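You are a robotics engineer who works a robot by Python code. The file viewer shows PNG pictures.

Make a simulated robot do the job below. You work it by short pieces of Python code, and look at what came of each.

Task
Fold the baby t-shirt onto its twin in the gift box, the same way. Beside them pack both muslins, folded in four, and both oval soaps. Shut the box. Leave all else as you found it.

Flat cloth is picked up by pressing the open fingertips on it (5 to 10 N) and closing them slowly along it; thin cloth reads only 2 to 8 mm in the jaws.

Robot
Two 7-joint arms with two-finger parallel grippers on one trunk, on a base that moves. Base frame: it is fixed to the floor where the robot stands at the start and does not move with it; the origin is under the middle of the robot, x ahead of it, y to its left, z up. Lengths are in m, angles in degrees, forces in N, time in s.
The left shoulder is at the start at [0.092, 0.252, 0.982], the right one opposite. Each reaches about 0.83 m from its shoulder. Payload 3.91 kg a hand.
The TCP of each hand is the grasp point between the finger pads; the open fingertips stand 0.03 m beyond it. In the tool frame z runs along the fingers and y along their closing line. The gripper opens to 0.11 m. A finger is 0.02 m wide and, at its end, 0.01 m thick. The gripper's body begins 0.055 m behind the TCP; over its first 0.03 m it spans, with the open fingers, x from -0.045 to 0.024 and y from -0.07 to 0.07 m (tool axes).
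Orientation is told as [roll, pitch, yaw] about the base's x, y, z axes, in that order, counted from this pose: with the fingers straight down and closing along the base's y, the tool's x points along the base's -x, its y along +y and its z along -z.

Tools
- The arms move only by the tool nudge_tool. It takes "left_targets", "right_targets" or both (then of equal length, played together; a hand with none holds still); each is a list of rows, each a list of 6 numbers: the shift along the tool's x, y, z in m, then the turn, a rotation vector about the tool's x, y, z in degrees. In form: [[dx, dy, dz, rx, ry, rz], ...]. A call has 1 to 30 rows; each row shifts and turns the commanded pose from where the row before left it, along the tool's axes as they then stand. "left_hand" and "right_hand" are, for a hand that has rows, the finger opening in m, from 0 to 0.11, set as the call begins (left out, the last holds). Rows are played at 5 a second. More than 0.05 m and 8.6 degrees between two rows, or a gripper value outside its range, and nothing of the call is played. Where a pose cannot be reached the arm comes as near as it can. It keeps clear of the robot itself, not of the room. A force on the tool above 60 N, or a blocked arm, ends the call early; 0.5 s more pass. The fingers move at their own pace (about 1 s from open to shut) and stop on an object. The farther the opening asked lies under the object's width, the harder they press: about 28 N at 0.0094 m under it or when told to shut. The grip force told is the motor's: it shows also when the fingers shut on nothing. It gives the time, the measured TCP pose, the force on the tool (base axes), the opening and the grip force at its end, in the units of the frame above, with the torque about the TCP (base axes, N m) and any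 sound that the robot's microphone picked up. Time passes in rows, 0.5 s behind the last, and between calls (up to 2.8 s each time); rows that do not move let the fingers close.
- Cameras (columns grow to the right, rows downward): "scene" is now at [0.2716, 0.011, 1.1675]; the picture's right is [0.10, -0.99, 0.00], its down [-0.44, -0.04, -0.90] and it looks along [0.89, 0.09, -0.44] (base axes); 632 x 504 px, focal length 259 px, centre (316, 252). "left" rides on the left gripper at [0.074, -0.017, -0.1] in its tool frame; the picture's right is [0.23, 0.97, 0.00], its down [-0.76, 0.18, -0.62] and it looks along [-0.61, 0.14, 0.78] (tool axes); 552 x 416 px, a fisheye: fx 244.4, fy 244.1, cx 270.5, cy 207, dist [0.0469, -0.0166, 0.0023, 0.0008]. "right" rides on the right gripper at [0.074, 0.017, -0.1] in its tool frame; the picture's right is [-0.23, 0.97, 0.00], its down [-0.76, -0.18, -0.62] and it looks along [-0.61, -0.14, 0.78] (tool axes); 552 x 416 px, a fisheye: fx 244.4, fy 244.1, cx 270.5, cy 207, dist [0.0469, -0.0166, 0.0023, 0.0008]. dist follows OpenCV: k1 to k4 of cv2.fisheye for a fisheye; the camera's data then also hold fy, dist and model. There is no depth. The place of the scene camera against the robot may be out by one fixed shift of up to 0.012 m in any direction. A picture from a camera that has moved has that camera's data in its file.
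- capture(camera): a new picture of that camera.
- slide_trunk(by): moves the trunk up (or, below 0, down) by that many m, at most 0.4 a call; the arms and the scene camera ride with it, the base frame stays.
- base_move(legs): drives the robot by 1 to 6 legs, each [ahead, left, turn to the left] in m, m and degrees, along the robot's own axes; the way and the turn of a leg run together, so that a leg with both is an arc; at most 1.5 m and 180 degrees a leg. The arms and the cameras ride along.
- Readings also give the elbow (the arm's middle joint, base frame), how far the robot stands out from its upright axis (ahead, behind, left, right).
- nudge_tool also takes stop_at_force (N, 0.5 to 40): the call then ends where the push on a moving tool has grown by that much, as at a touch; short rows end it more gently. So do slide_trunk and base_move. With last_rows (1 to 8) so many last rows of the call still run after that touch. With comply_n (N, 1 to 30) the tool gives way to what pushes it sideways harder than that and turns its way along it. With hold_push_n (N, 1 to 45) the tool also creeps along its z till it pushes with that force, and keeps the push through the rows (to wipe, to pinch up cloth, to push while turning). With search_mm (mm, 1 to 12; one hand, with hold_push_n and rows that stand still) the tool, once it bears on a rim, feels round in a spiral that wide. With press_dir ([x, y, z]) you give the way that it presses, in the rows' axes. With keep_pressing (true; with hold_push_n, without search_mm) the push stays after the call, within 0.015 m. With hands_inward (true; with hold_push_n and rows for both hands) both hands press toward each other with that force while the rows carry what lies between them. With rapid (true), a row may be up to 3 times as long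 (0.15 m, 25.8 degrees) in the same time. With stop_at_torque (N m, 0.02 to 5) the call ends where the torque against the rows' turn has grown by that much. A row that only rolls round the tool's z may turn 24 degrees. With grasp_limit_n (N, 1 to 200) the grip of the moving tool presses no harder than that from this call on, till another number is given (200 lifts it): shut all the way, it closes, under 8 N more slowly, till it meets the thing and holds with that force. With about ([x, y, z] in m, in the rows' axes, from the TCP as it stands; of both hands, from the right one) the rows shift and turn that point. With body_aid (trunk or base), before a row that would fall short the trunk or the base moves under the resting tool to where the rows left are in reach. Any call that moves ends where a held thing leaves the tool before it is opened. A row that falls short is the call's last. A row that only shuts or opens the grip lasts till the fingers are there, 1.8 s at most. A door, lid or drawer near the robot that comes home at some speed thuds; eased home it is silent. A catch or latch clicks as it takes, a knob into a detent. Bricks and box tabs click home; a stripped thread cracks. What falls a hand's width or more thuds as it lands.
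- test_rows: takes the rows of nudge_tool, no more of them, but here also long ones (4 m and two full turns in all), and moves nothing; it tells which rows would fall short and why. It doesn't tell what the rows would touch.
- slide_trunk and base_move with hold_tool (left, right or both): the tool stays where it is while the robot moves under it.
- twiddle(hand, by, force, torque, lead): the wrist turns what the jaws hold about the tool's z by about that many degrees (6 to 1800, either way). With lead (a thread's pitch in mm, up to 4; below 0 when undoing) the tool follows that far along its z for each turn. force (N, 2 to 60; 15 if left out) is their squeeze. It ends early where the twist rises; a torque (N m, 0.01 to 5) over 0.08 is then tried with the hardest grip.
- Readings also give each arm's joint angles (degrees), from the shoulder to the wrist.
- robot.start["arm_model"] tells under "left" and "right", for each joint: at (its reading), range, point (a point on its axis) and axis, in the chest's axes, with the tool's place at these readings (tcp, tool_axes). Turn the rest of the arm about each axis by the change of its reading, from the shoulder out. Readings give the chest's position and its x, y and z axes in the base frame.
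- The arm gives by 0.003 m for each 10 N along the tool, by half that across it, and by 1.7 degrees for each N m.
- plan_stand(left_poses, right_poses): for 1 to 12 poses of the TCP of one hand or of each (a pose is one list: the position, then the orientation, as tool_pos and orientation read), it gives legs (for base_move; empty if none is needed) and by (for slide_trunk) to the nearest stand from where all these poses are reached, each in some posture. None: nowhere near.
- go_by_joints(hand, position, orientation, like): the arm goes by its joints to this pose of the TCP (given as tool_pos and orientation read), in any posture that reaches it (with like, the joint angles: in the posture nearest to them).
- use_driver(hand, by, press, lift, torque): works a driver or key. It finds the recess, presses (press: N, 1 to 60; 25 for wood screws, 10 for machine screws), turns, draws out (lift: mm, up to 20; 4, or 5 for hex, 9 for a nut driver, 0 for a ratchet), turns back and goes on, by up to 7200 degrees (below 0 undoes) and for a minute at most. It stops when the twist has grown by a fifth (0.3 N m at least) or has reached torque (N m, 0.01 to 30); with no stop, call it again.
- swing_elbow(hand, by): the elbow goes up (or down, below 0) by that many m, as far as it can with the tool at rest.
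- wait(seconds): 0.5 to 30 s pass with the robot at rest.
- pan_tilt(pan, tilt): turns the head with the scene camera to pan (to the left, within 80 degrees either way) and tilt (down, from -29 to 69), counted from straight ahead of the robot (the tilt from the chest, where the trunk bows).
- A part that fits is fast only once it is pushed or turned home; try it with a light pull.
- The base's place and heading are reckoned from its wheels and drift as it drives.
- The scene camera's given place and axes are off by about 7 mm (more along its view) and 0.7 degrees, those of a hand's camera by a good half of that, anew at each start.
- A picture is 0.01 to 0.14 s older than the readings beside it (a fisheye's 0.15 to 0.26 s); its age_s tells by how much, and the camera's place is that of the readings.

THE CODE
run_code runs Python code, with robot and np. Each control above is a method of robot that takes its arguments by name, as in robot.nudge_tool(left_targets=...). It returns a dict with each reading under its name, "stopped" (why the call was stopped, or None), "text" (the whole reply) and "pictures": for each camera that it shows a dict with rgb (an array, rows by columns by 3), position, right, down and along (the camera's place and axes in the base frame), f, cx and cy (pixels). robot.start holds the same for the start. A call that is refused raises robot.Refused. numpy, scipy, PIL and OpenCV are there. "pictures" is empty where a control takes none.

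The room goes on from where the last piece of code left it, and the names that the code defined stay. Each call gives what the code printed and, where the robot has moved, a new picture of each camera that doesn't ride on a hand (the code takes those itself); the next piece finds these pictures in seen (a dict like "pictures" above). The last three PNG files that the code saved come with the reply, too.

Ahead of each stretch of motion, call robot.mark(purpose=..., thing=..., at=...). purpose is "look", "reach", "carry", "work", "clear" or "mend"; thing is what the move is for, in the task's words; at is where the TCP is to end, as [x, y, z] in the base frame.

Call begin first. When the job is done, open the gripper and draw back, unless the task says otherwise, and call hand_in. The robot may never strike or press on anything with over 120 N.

Request:
begin()

```text
The code runs in /workdir/runs/start0.
clock: 0.0
left_tool_pos: [0.5093, 0.1422, 1.0454]
left_orientation: [-0.2, 0.2, -0.1]
left_wrist_force: [0.0, 0.0, 0.0]
left_moment: [0.0, 0.0, 0.0]
left_grip_width: 0.11
left_finger_force: 0.0
left_joint angles: [158.6, 29.5, -91.0, 88.3, 118.2, -104.9, 62.3]
left_elbow: [0.35, 0.39, 1.1419]
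right_tool_pos: [0.4886, -0.291, 0.9526]
right_orientation: [-0.2, -0.4, -0.2]
right_wrist_force: [0.0, 0.0, 0.0]
right_moment: [0.0, 0.0, 0.0]
right_grip_width: 0.11
right_finger_force: 0.2
right_joint angles: [152.9, 55.8, -95.3, 107.1, 108.6, -101.2, 52.6]
right_elbow: [0.283, -0.5111, 1.073]
trunk travel left (down, up): [-0.24, 0.274]
robot x, y, heading: [0.0032, -0.0016, -0.2]
stands out: [0.56, 0.32, 0.46, 0.58]
chest position: [0.0755, 0.0, 0.9937]
chest axes: [[0.8015, 0.0, -0.5979], [0.0, 1.0, 0.0], [0.5979, 0.0, 0.8015]]
head pan, tilt: [5.7, 26.0]
at 0 s; pictures: scene
```

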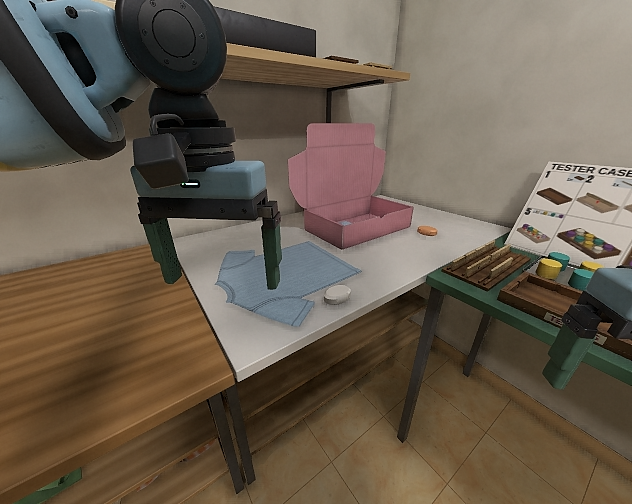

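```python
from PIL import Image
import json
print(robot.start.keys())
for k,v in robot.start.items():
    if k not in('pictures',): print(k, v if k!='text' else '')
print([m for m in dir(robot) if not m.startswith('_')])
def save(p,name,scale=2):
    im=Image.fromarray(p['rgb'].astype(np.uint8))
    im=im.resize((int(im.width*scale),int(im.height*scale)),Image.LANCZOS); im.save(name)
P={}
for c in ['scene','left','right']:
    r=robot.capture(camera=c)
    P[c]=r['pictures'][c]
    print({k:v for k,v in P[c].items() if k!='rgb'})
    save(P[c],c+'.png')
```

```text
dict_keys(['stopped', 'text', 'clock', 'left_tool_pos', 'left_orientation', 'left_wrist_force', 'left_moment', 'left_grip_width', 'left_finger_force', 'left_joint angles', 'left_elbow', 'right_tool_pos', 'right_orientation', 'right_wrist_force', 'right_moment', 'right_grip_width', 'right_finger_force', 'right_joint angles', 'right_elbow', 'trunk travel left (down, up)', 'robot x, y, heading', 'stands out', 'chest position', 'chest axes', 'head pan, tilt', 'pictures', 'arm_model'])
stopped None
text 
clock 0.0
left_tool_pos [0.5093, 0.1422, 1.0454]
left_orientation [-0.2, 0.2, -0.1]
left_wrist_force [0.0, 0.0, 0.0]
left_moment [0.0, 0.0, 0.0]
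left_grip_width 0.11
left_finger_force 0.0
left_joint angles [158.6, 29.5, -91.0, 88.3, 118.2, -104.9, 62.3]
left_elbow [0.35, 0.39, 1.1419]
right_tool_pos [0.4886, -0.291, 0.9526]
right_orientation [-0.2, -0.4, -0.2]
right_wrist_force [0.0, 0.0, 0.0]
right_moment [0.0, 0.0, 0.0]
right_grip_width 0.11
right_finger_force 0.2
right_joint angles [152.9, 55.8, -95.3, 107.1, 108.6, -101.2, 52.6]
right_elbow [0.283, -0.5111, 1.073]
trunk travel left (down, up) [-0.24, 0.274]
robot x, y, heading [0.0032, -0.0016, -0.2]
stands out [0.56, 0.32, 0.46, 0.58]
chest position [0.0755, 0.0, 0.9937]
chest axes [[0.8015, 0.0, -0.5979], [0.0, 1.0, 0.0], [0.5979, 0.0, 0.8015]]
head pan, tilt [5.7, 26.0]
arm_model {'left': {'at': [158.62, 29.54, -90.98, 88.29, 118.2, -104.93, 62.28], 'range': [[-66.0, 170.0], [-23.0, 147.0], [-147.0, 147.0], [2.0, 144.0], [-164.0, 164.0], [-115.0, 115.0], [-172.0, 172.0]], 'point': [[0.02, 0.182, 0.0], [0.02, 0.252, 0.0], [0.0517, 0.3012, 0.0809], [0.1314, 0.39, 0.2832], [0.1609, 0.3215, 0.3539], [0.2038, 0.1429, 0.4535], [0.2365, 0.1427, 0.4093]], 'axis': [[0.0, -1.0, 0.0], [-0.9312, 0.0, 0.3646], [-0.3172, -0.493, -0.8102], [0.9279, 0.0149, -0.3724], [-0.2051, 0.8548, -0.4767], [-0.7128, -0.4642, -0.5257], [-0.5952, 0.0039, 0.8036]], 'slides': [False, False, False, False, False, False, False], 'tcp': [0.3169, 0.1422, 0.3009], 'tool_axes': [[-0.8036, 0.0011, -0.5952], [0.0032, 1.0, -0.0025], [0.5952, -0.0039, -0.8036]]}, 'right': {'at': [152.95, 55.85, -95.29, 107.1, 108.59, -101.16, 52.55], 'range': [[-66.0, 170.0], [-23.0, 147.0], [-147.0, 147.0], [2.0, 144.0], [-164.0, 164.0], [-115.0, 115.0], [-172.0, 172.0]], 'point': [[0.02, -0.182, 0.0], [0.02, -0.252, 0.0], [0.0455, -0.3346, 0.0499], [0.1187, -0.5106, 0.1871], [0.1656, -0.453, 0.2581], [0.2411, -0.2906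, 0.3656], [0.2743, -0.2907, 0.3218]], 'axis': [[0.0, -1.0, 0.0], [0.8906, 0.0, -0.4548], [0.2553, -0.8275, 0.5], [-0.8521, 0.0517, 0.5208], [0.3616, 0.7776, 0.5144], [0.6302, -0.6104, 0.4798], [0.6041, -0.0027, -0.7969]], 'slides': [False, False, False, False, False, False, False], 'tcp': [0.3559, -0.2911, 0.2142], 'tool_axes': [[-0.7969, 0.003, -0.6041], [0.004, 1.0, -0.0003], [0.6041, -0.0027, -0.7969]]}}
['Refused', 'start']
{'position': array([0.2716, 0.011 , 1.1675]), 'right': array([ 0.0998, -0.995 ,  0.    ]), 'down': array([-0.4358, -0.0437, -0.899 ]), 'along': array([ 0.8945,  0.0898, -0.438 ]), 'f': 258.9, 'cx': 316.0, 'cy': 252.0, 'age_s': 0.039}
{'position': array([0.4364, 0.1254, 1.1452]), 'right': array([-0.2253,  0.9743, -0.0034]), 'down': array([0.7642, 0.1788, 0.6197]), 'along': array([ 0.6043,  0.1371, -0.7849]), 'f': 244.4, 'cx': 270.5, 'cy': 207.0, 'fy': 244.1, 'dist': array([ 0.0469, -0.0166,  0.0023,  0.0008]), 'model': 'fisheye', 'age_s': 0.191}
{'position': array([ 0.4144, -0.2743,  1.0523]), 'right': array([ 0.2313,  0.9729, -0.0011]), 'down': array([ 0.7562, -0.179 ,  0.6294]), 'along': array([ 0.6121, -0.1464, -0.7771]), 'f': 244.4, 'cx': 270.5, 'cy': 207.0, 'fy': 244.1, 'dist': array([ 0.0469, -0.0166,  0.0023,  0.0008]), 'model': 'fisheye', 'age_s': 0.183}
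at 0 s; pictures: scene.png, left.png, right.png
```

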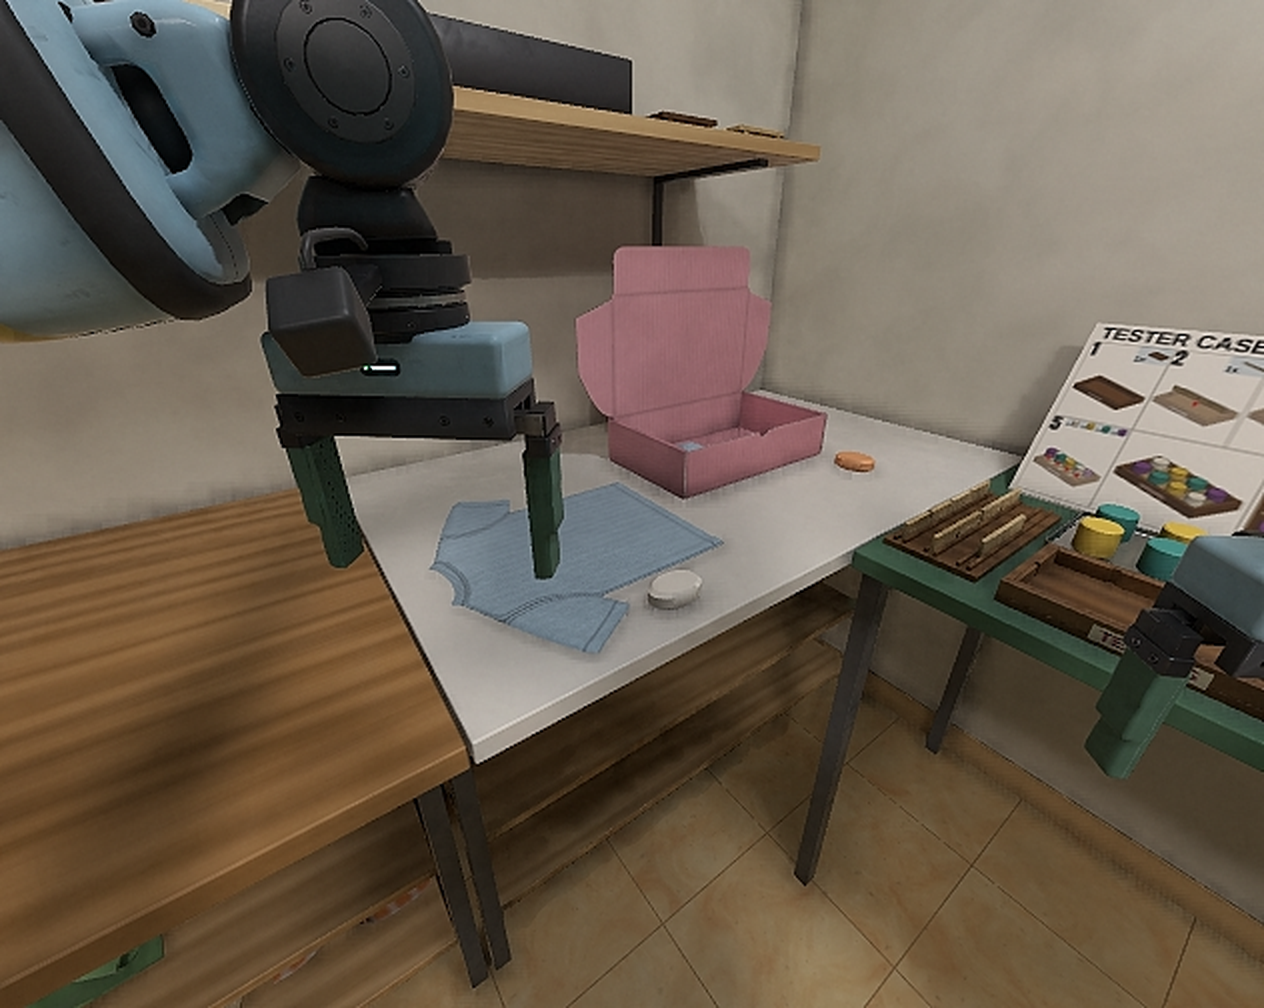

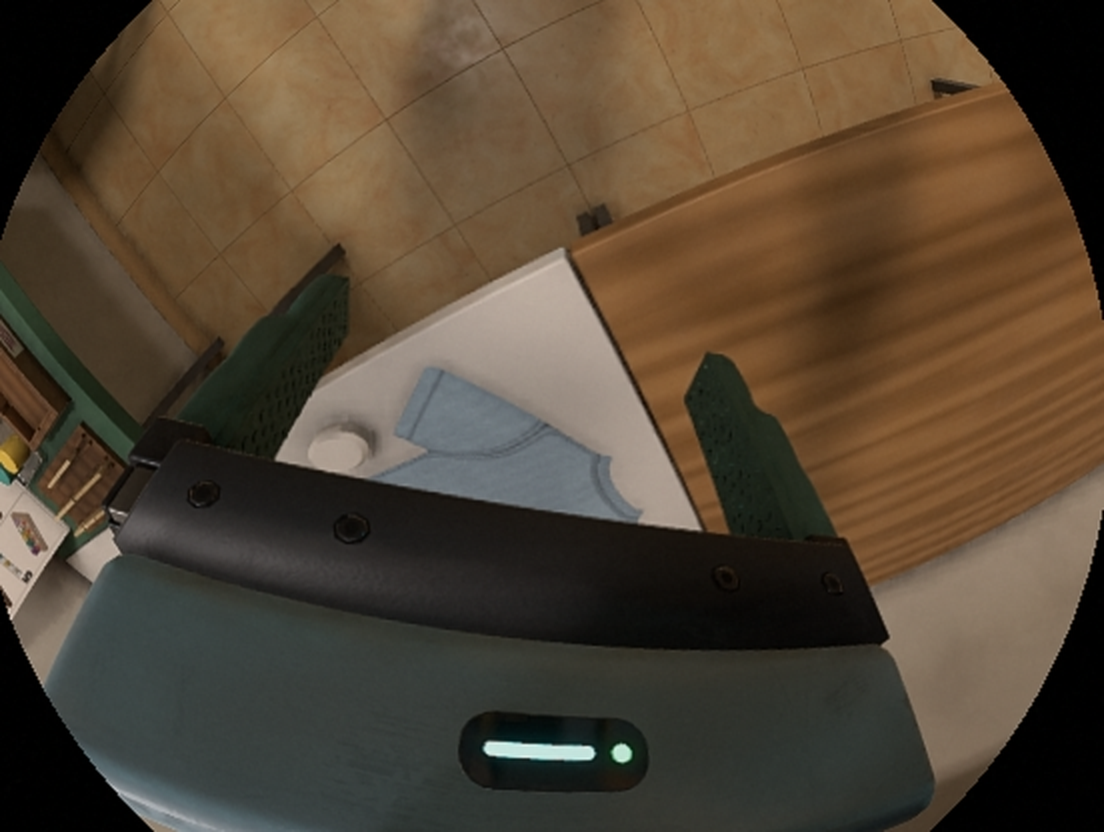

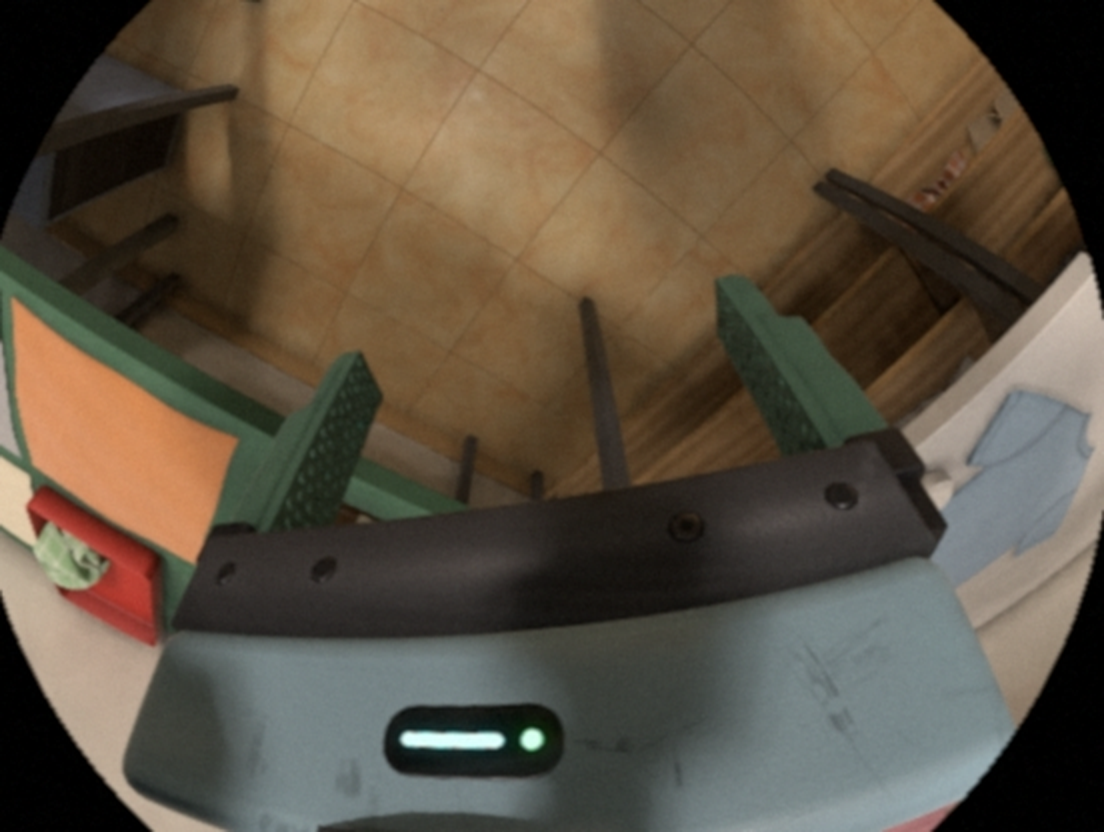

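```python
robot.mark(purpose="look", thing="muslins", at=[0.4886,-0.291,0.9526])
r=robot.pan_tilt(pan=-65,tilt=32)
print(r['text'])
S1=robot.capture(camera='scene')['pictures']['scene']
save(S1,'s1.png')
print({k:v for k,v in S1.items() if k!='rgb'})
```

```text
clock: 1.8
left_tool_pos: [0.5093, 0.1422, 1.0454]
left_orientation: [-0.2, 0.2, -0.1]
left_wrist_force: [-0.1, -0.1, -0.1]
left_moment: [0.0, -0.01, 0.0]
left_grip_width: 0.11
left_finger_force: 0.2
left_joint angles: [158.6, 29.5, -91.0, 88.3, 118.2, -104.9, 62.3]
left_elbow: [0.35, 0.39, 1.1419]
right_tool_pos: [0.4886, -0.291, 0.9526]
right_orientation: [-0.2, -0.4, -0.2]
right_wrist_force: [0.0, 0.0, -0.1]
right_moment: [0.0, 0.0, 0.0]
right_grip_width: 0.11
right_finger_force: 0.1
right_joint angles: [152.9, 55.8, -95.3, 107.1, 108.6, -101.2, 52.6]
right_elbow: [0.283, -0.5111, 1.073]
trunk travel left (down, up): [-0.24, 0.274]
robot x, y, heading: [0.0032, -0.0016, -0.2]
stands out: [0.56, 0.32, 0.46, 0.58]
chest position: [0.0755, 0.0, 0.9937]
chest axes: [[0.8015, 0.0, -0.5979], [0.0, 1.0, 0.0], [0.5979, 0.0, 0.8015]]
head pan, tilt: [-65.0, 32.0]
{'position': array([ 0.2073, -0.0966,  1.1561]), 'right': array([-0.906 , -0.4233,  0.    ]), 'down': array([-0.2242,  0.4799, -0.8482]), 'along': array([ 0.359 , -0.7684, -0.5297]), 'f': 258.9, 'cx': 316.0, 'cy': 252.0, 'age_s': 0.019}
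at 2 s; pictures: scene, s1.png
```

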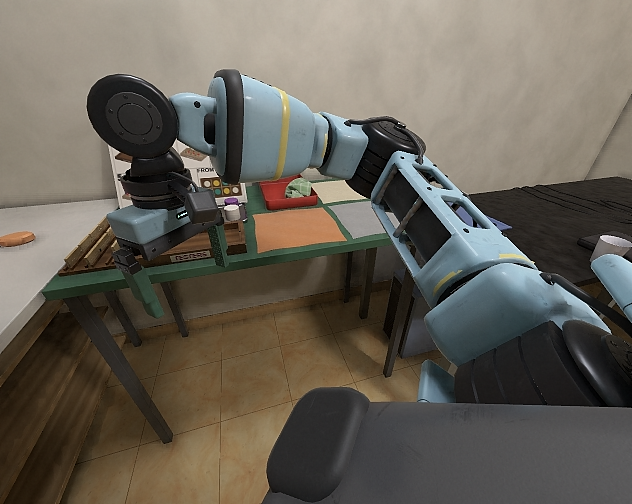

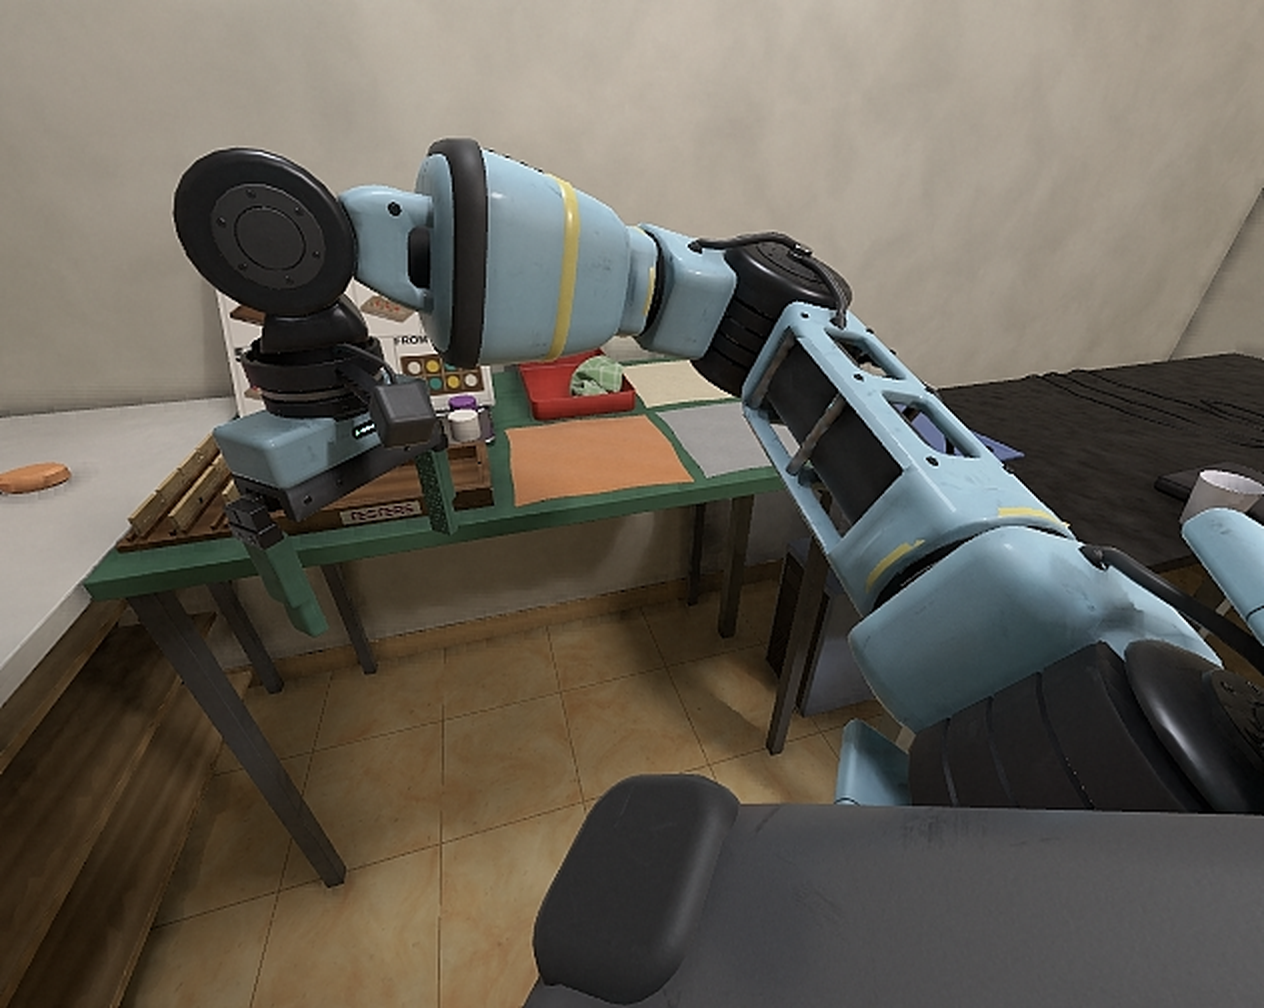

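```python
robot.mark(purpose="look", thing="muslins", at=[0.4886,-0.291,0.9526])
r=robot.pan_tilt(pan=70,tilt=32)
S2=robot.capture(camera='scene')['pictures']['scene']
save(S2,'s2.png')
def crop(p,box,name,scale=5):
    im=Image.fromarray(p['rgb'].astype(np.uint8)).crop(box)
    im=im.resize((int(im.width*scale),int(im.height*scale)),Image.BICUBIC); im.save(name)
crop(S1,(220,160,420,280),'c1.png',6)
crop(P['scene'],(270,110,460,260),'c2.png',6)
```

```text
at 4 s; pictures: scene, s2.png, c1.png, c2.png
```

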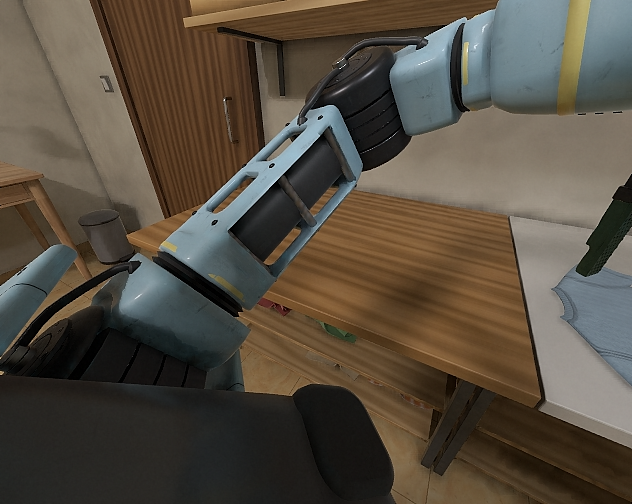

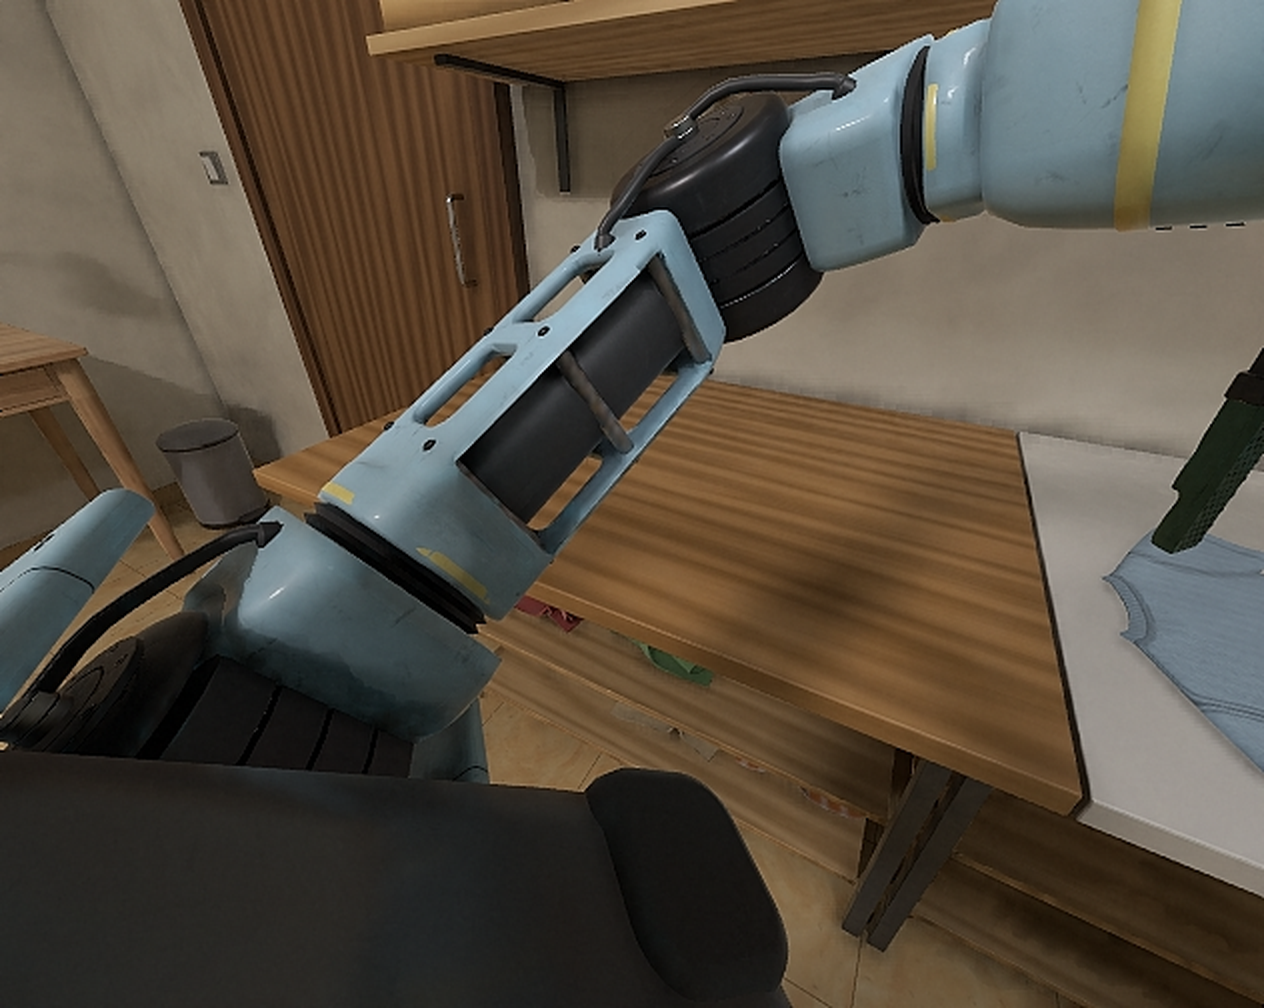

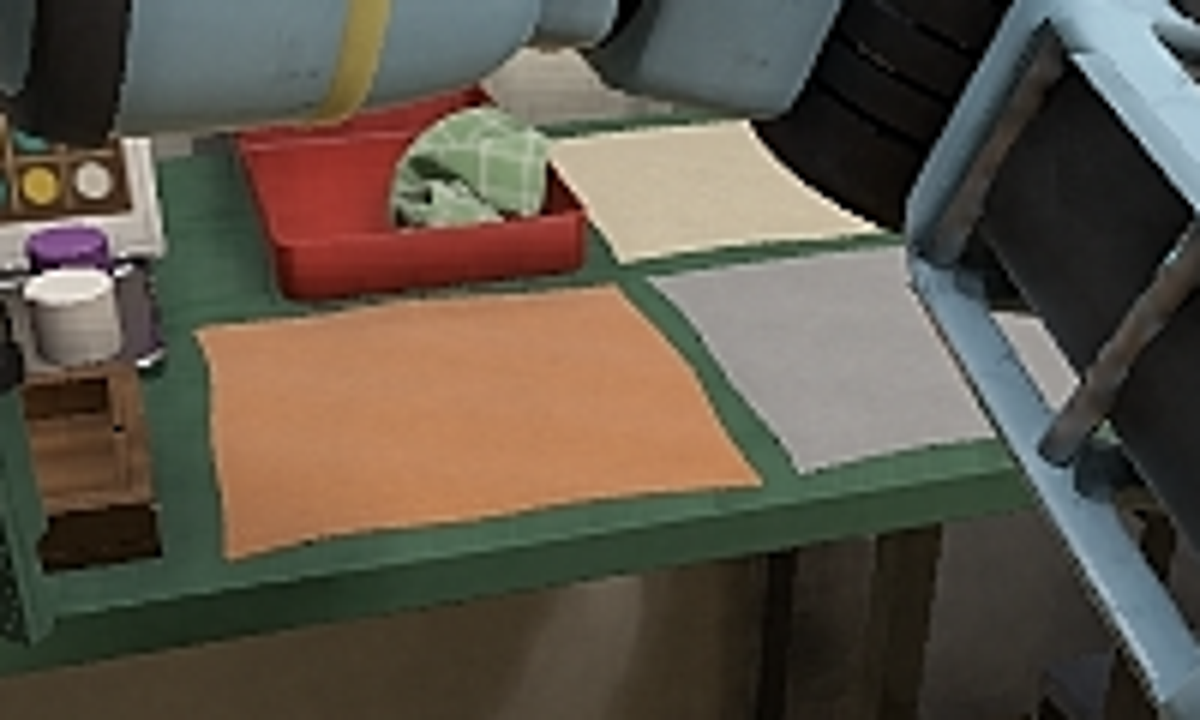

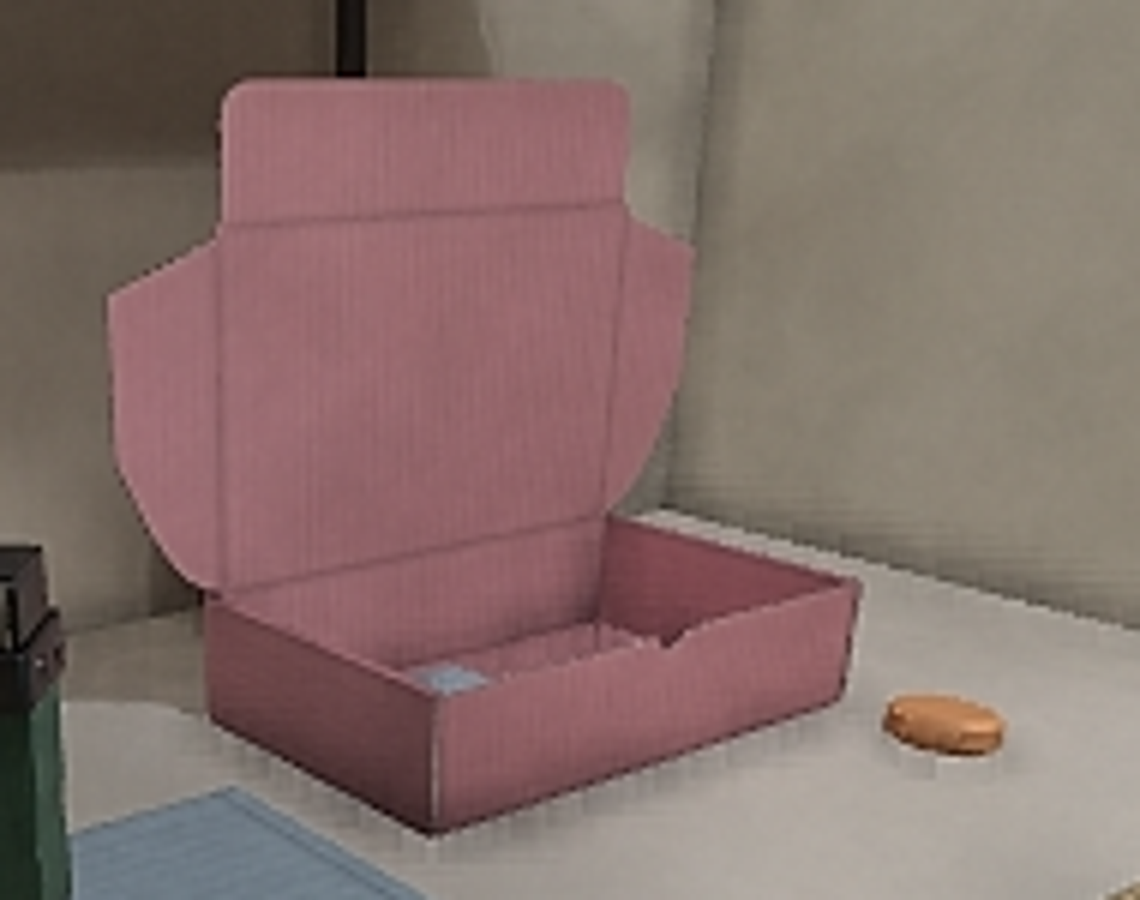

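```python
import cv2
from scipy.spatial.transform import Rotation as Rot
def ray(p,u,v):
    if p.get('model')=='fisheye':
        K=np.array([[p['f'],0,p['cx']],[0,p['fy'],p['cy']],[0,0,1.]])
        xd=(u-p['cx'])/p['f']; yd=(v-p['cy'])/p['fy']; td=np.hypot(xd,yd); k=p['dist']; t=td
        for _ in range(20):
            t=t-(t*(1+k[0]*t**2+k[1]*t**4+k[2]*t**6+k[3]*t**8)-td)/(1+3*k[0]*t**2+5*k[1]*t**4+7*k[2]*t**6+9*k[3]*t**8)
        s=np.sin(t)/max(td,1e-9)
        d=xd*s*p['right']+yd*s*p['down']+np.cos(t)*p['along']
    else:
        d=(u-p['cx'])/p['f']*p['right']+(v-p['cy'])/p['f']*p['down']+p['along']
    return np.array(p['position']),d/np.linalg.norm(d)
def onz(p,u,v,z):
    o,d=ray(p,u,v); return o+d*(z-o[2])/d[2]
def proj(p,X):
    X=np.asarray(X,float)-p['position']
    x=X@p['right'];y=X@p['down'];z=X@p['along']
    if p.get('model')=='fisheye':
        r=np.hypot(x,y);t=np.arctan2(r,z);k=p['dist']
        td=t*(1+k[0]*t**2+k[1]*t**4+k[2]*t**6+k[3]*t**8);s=td/np.maximum(r,1e-9)
        return np.stack([p['cx']+p['f']*x*s,p['cy']+p['fy']*y*s],-1)
    z=np.where(z>0.01,z,np.nan)
    return np.stack([p['cx']+p['f']*x/z,p['cy']+p['f']*y/z],-1)
def tri(*obs):
    A=np.zeros((3,3));b=np.zeros(3);R=[]
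    for p,u,v in obs:
        o,d=ray(p,u,v);M=np.eye(3)-np.outer(d,d);A+=M;b+=M@o;R.append((o,M))
    X=np.linalg.solve(A,b); return X,[round(float(np.linalg.norm(M@(X-o))),4) for o,M in R]
np.set_printoptions(precision=4,suppress=True)
print(tri((P['scene'],237.5,373),(P['left'],283,124),(S2,545,402)))
print(tri((P['scene'],293,326),(P['left'],221,184)))
print(tri((P['scene'],215,284),(P['left'],321,257),(S2,551,289)))
print('green corner',tri((P['scene'],426.5,276),(S1,41,292)))
print('orange soap',tri((P['scene'],427.5,230),(S1,16,238)))
for nm,pts in dict(orange=[(252.5,214.7),(322.5,207.7),(347,240.5),(258,253)],grey=[(328,206.3),(353.5,239)],cream=[(310,183),(345,180),(368,198.5),(323.5,203.7)]).items():
    print(nm,[onz(S1,u,v,0.74) for u,v in pts])
```

```text
(array([0.5468, 0.1684, 0.8068]), [0.0027, 0.0014, 0.0024])
(array([0.6635, 0.0949, 0.8113]), [0.0017, 0.0017])
(array([0.819 , 0.3312, 0.7938]), [0.0022, 0.0022, 0.0001])
green corner (array([ 0.9105, -0.2304,  0.7955]), [0.0005, 0.0005])
orange soap (array([ 1.2105, -0.3115,  0.8168]), [0.0022, 0.0022])
orange [array([ 0.8338, -0.8458,  0.74  ]), array([ 0.6126, -1.0284,  0.74  ]), array([ 0.4276, -0.8073,  0.74  ]), array([ 0.6454, -0.621 ,  0.74  ])]
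grey [array([ 0.5978, -1.0523,  0.74  ]), array([ 0.4115, -0.8259,  0.74  ])]
cream [array([ 0.8099, -1.3114,  0.74  ]), array([ 0.6603, -1.441 ,  0.74  ]), array([ 0.4695, -1.215 ,  0.74  ]), array([ 0.6269, -1.0714,  0.74  ])]
at 4 s; pictures: none, as the robot has not moved
```

```python
def ortho(p,z,center,size,res=0.002,ang=0,grid=0.1,name=None,frame=None):
    # picture: up = direction ang (deg) , returns img. size=(w,h) m
    a=np.radians(ang); up=np.array([np.cos(a),np.sin(a),0]); rt=np.array([np.sin(a),-np.cos(a),0])
    W=int(size[0]/res);H=int(size[1]/res)
    uu,vv=np.meshgrid(np.arange(W),np.arange(H))
    X=np.array([center[0],center[1],z])+((uu-W/2)*res)[...,None]*rt+((H/2-vv)*res)[...,None]*up
    q=proj(p,X.reshape(-1,3)).reshape(H,W,2).astype(np.float32); q=np.nan_to_num(q,nan=-10)
    im=cv2.remap(p['rgb'].astype(np.uint8),q[...,0],q[...,1],cv2.INTER_CUBIC)
    if grid:
        cu=np.dot(center[:2],up[:2]); cr=np.dot(center[:2],rt[:2])
        ov=im.copy()
        for g in np.arange(np.ceil((cu-size[1]/2)/grid)*grid,cu+size[1]/2,grid):
            y=int(round(H/2-(g-cu)/res)); cv2.line(ov,(0,y),(W,y),(255,255,0),1); cv2.putText(im,'%.2f'%g,(2,y-2),0,0.4,(255,0,0),1);cv2.putText(ov,'%.2f'%g,(2,y-2),0,0.4,(255,0,0),1)
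        for g in np.arange(np.ceil((cr-size[0]/2)/grid)*grid,cr+size[0]/2,grid):
            x=int(round(W/2+(g-cr)/res)); cv2.line(ov,(x,0),(x,H),(255,255,0),1); cv2.putText(im,'%.2f'%(-g),(x+2,12),0,0.4,(255,0,0),1);cv2.putText(ov,'%.2f'%(-g),(x+2,12),0,0.4,(255,0,0),1)
        im=cv2.addWeighted(im,0.7,ov,0.3,0)
    if name: Image.fromarray(im).save(name)
    return im
ortho(P['scene'],0.80,(1.0,-0.1),(1.8,1.6),res=0.0016,name='o1.png');
ortho(S1,0.80,(0.5,-0.8),(1.8,1.6),res=0.0016,name='o2.png');
```

```text
at 4 s; pictures: o1.png, o2.png
```

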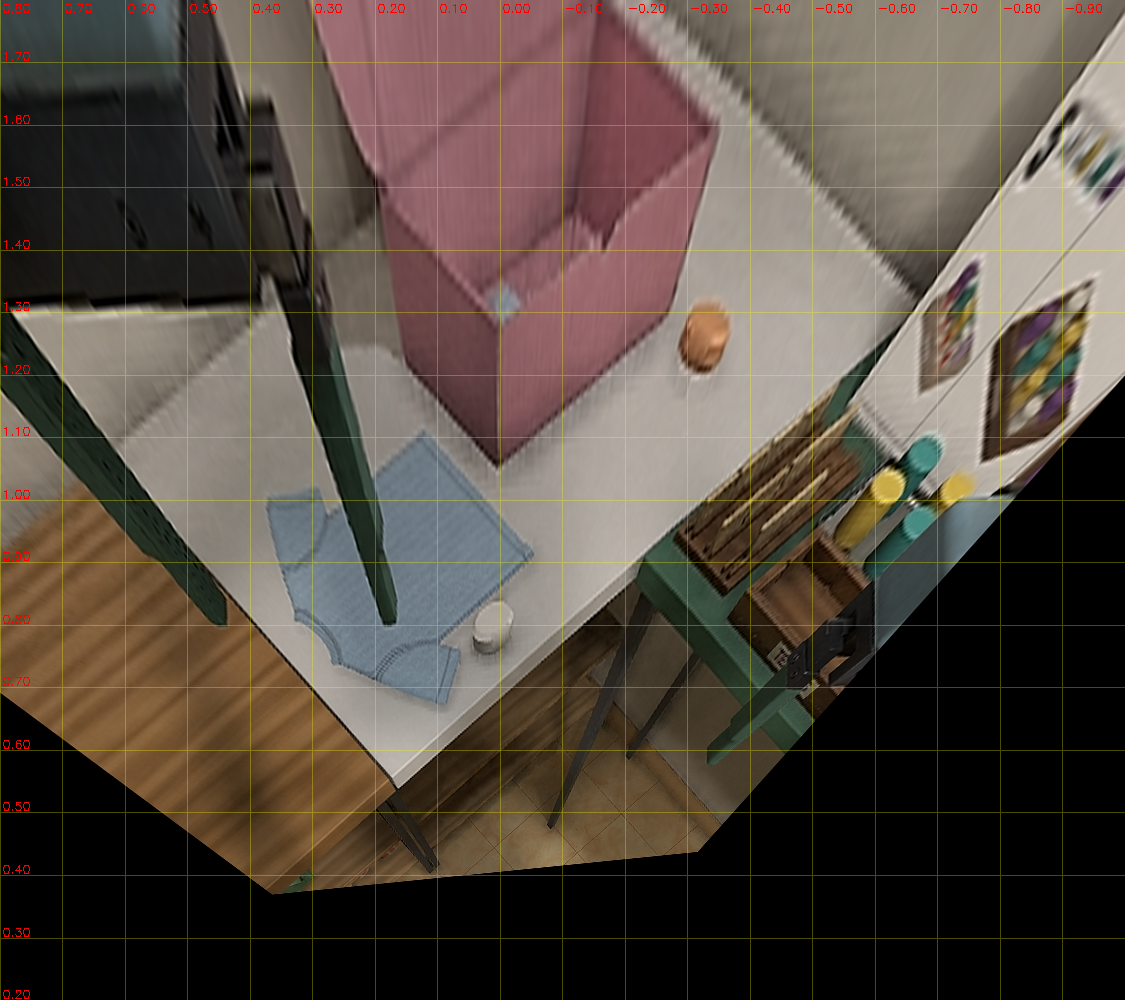

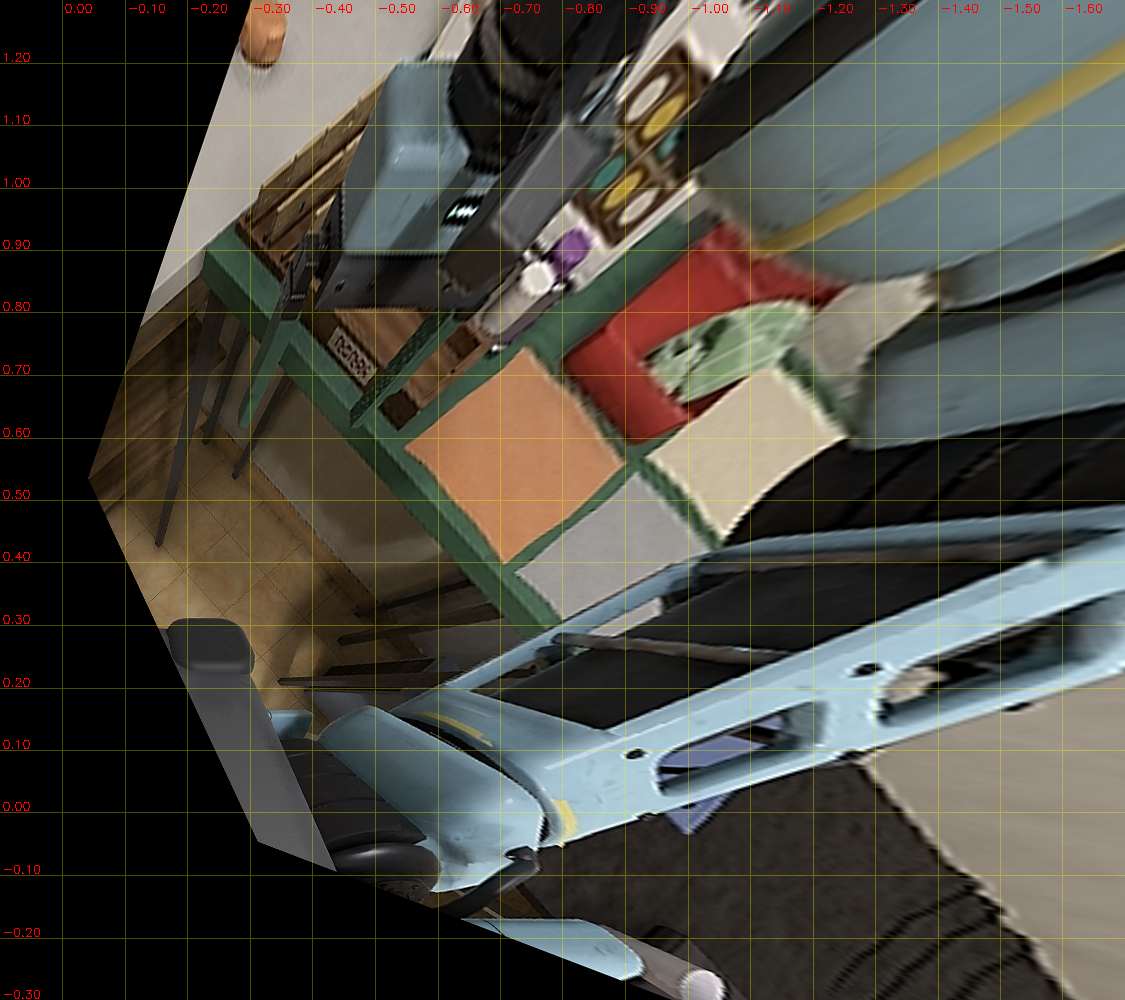

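```python
crop(P['scene'],(150,190,380,350),'c1.png',5)
crop(S2,(230,270,500,470),'c2.png',4.5)
crop(P['scene'],(200,0,430,130),'c3.png',5)
```

```text
at 4 s; pictures: c1.png, c2.png, c3.png
```

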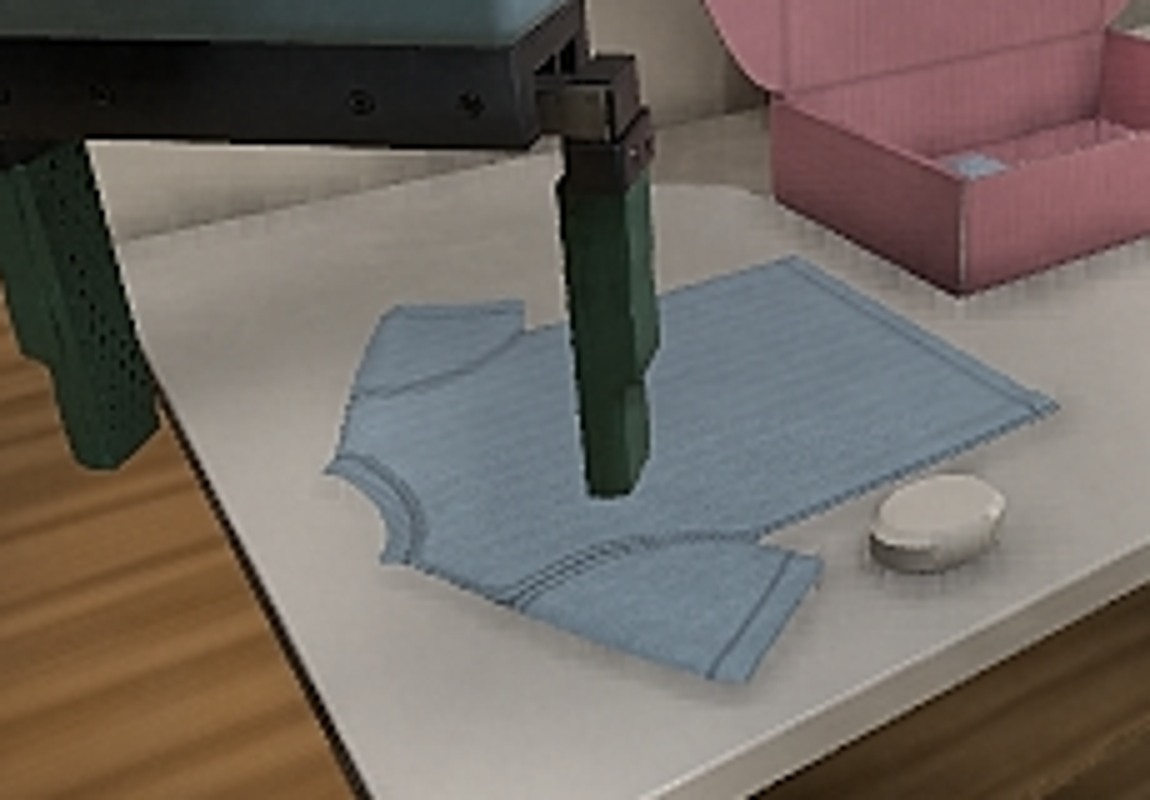

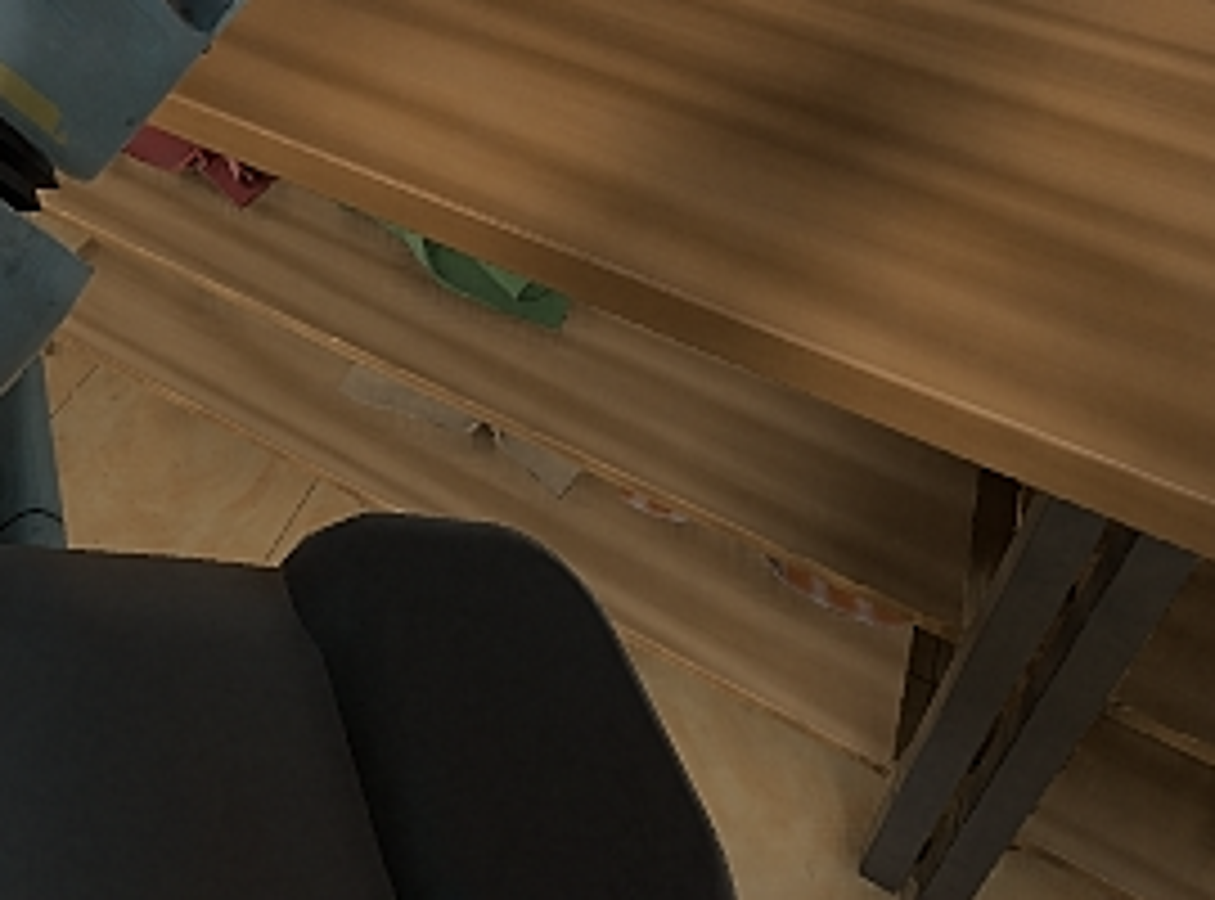

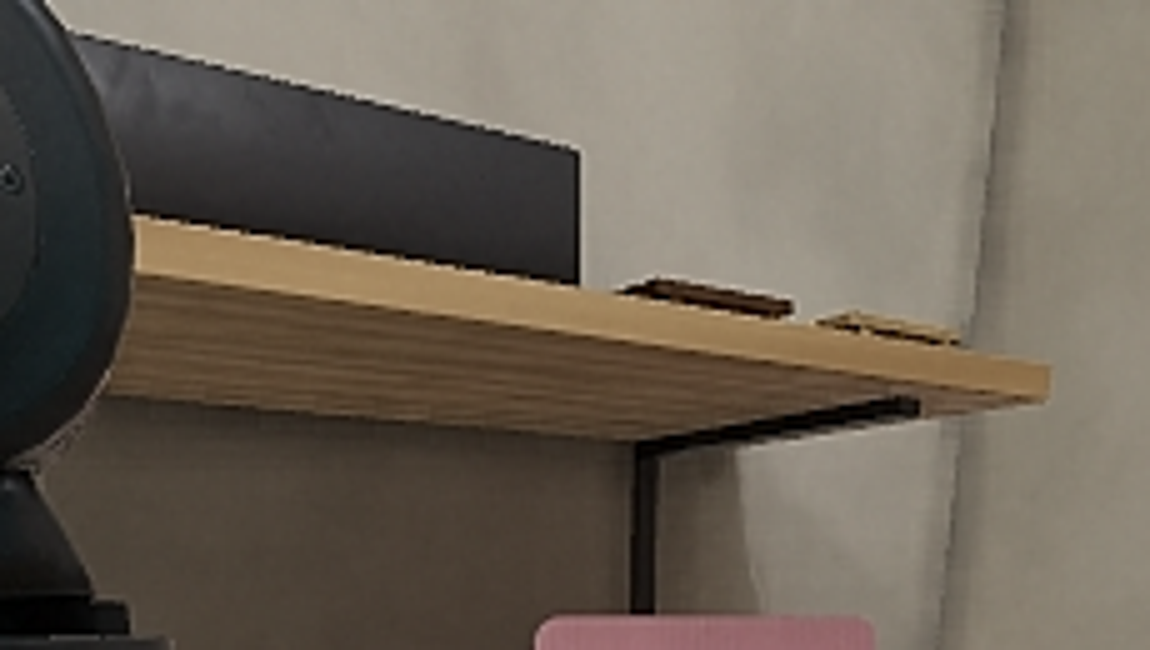

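```python
robot.mark(purpose="look", thing="gift box, twin t-shirt and muslins", at=[0.4886,-0.291,1.20])
r=robot.slide_trunk(by=0.25)
print(r['text'])
r=robot.pan_tilt(pan=-10,tilt=35)
S3=robot.capture(camera='scene')['pictures']['scene']
save(S3,'s3.png')
print({k:v for k,v in S3.items() if k!='rgb'})
L3=robot.capture(camera='left')['pictures']['left'];R3=robot.capture(camera='right')['pictures']['right']
save(L3,'l.png');save(R3,'r.png')
```

```text
clock: 8.2
left_tool_pos: [0.5107, 0.1422, 1.2937]
left_orientation: [-0.1, 0.4, -0.1]
left_wrist_force: [-0.1, 0.3, -0.5]
left_moment: [-0.03, -0.02, 0.0]
left_grip_width: 0.11
left_finger_force: 0.0
left_joint angles: [121.8, 21.4, -75.9, 70.4, 101.1, -115.4, 53.6]
left_elbow: [0.3241, 0.347, 1.348]
right_tool_pos: [0.4893, -0.2911, 1.2004]
right_orientation: [-0.2, -0.4, -0.2]
right_wrist_force: [-0.6, 0.1, -0.2]
right_moment: [-0.02, -0.08, 0.0]
right_grip_width: 0.11
right_finger_force: 0.0
right_joint angles: [105.4, 45.8, -66.8, 91.4, 92.0, -114.8, 46.4]
right_elbow: [0.274, -0.4708, 1.26]
trunk travel left (down, up): [-0.49, 0.024]
robot x, y, heading: [0.0033, -0.0016, -0.2]
stands out: [0.56, 0.28, 0.42, 0.55]
chest position: [0.0043, 0.0002, 1.2422]
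chest axes: [[0.9746, 0.0, -0.2241], [0.0, 1.0, -0.0001], [0.2241, 0.0001, 0.9746]]
head pan, tilt: [70.0, 32.1]
{'position': array([ 0.1459, -0.0179,  1.4253]), 'right': array([-0.172 , -0.9851,  0.    ]), 'down': array([-0.5664,  0.0989, -0.8182]), 'along': array([ 0.806 , -0.1407, -0.575 ]), 'f': 258.9, 'cx': 316.0, 'cy': 252.0, 'age_s': 0.043}
at 10 s; pictures: scene, s3.png, l.png, r.png
```

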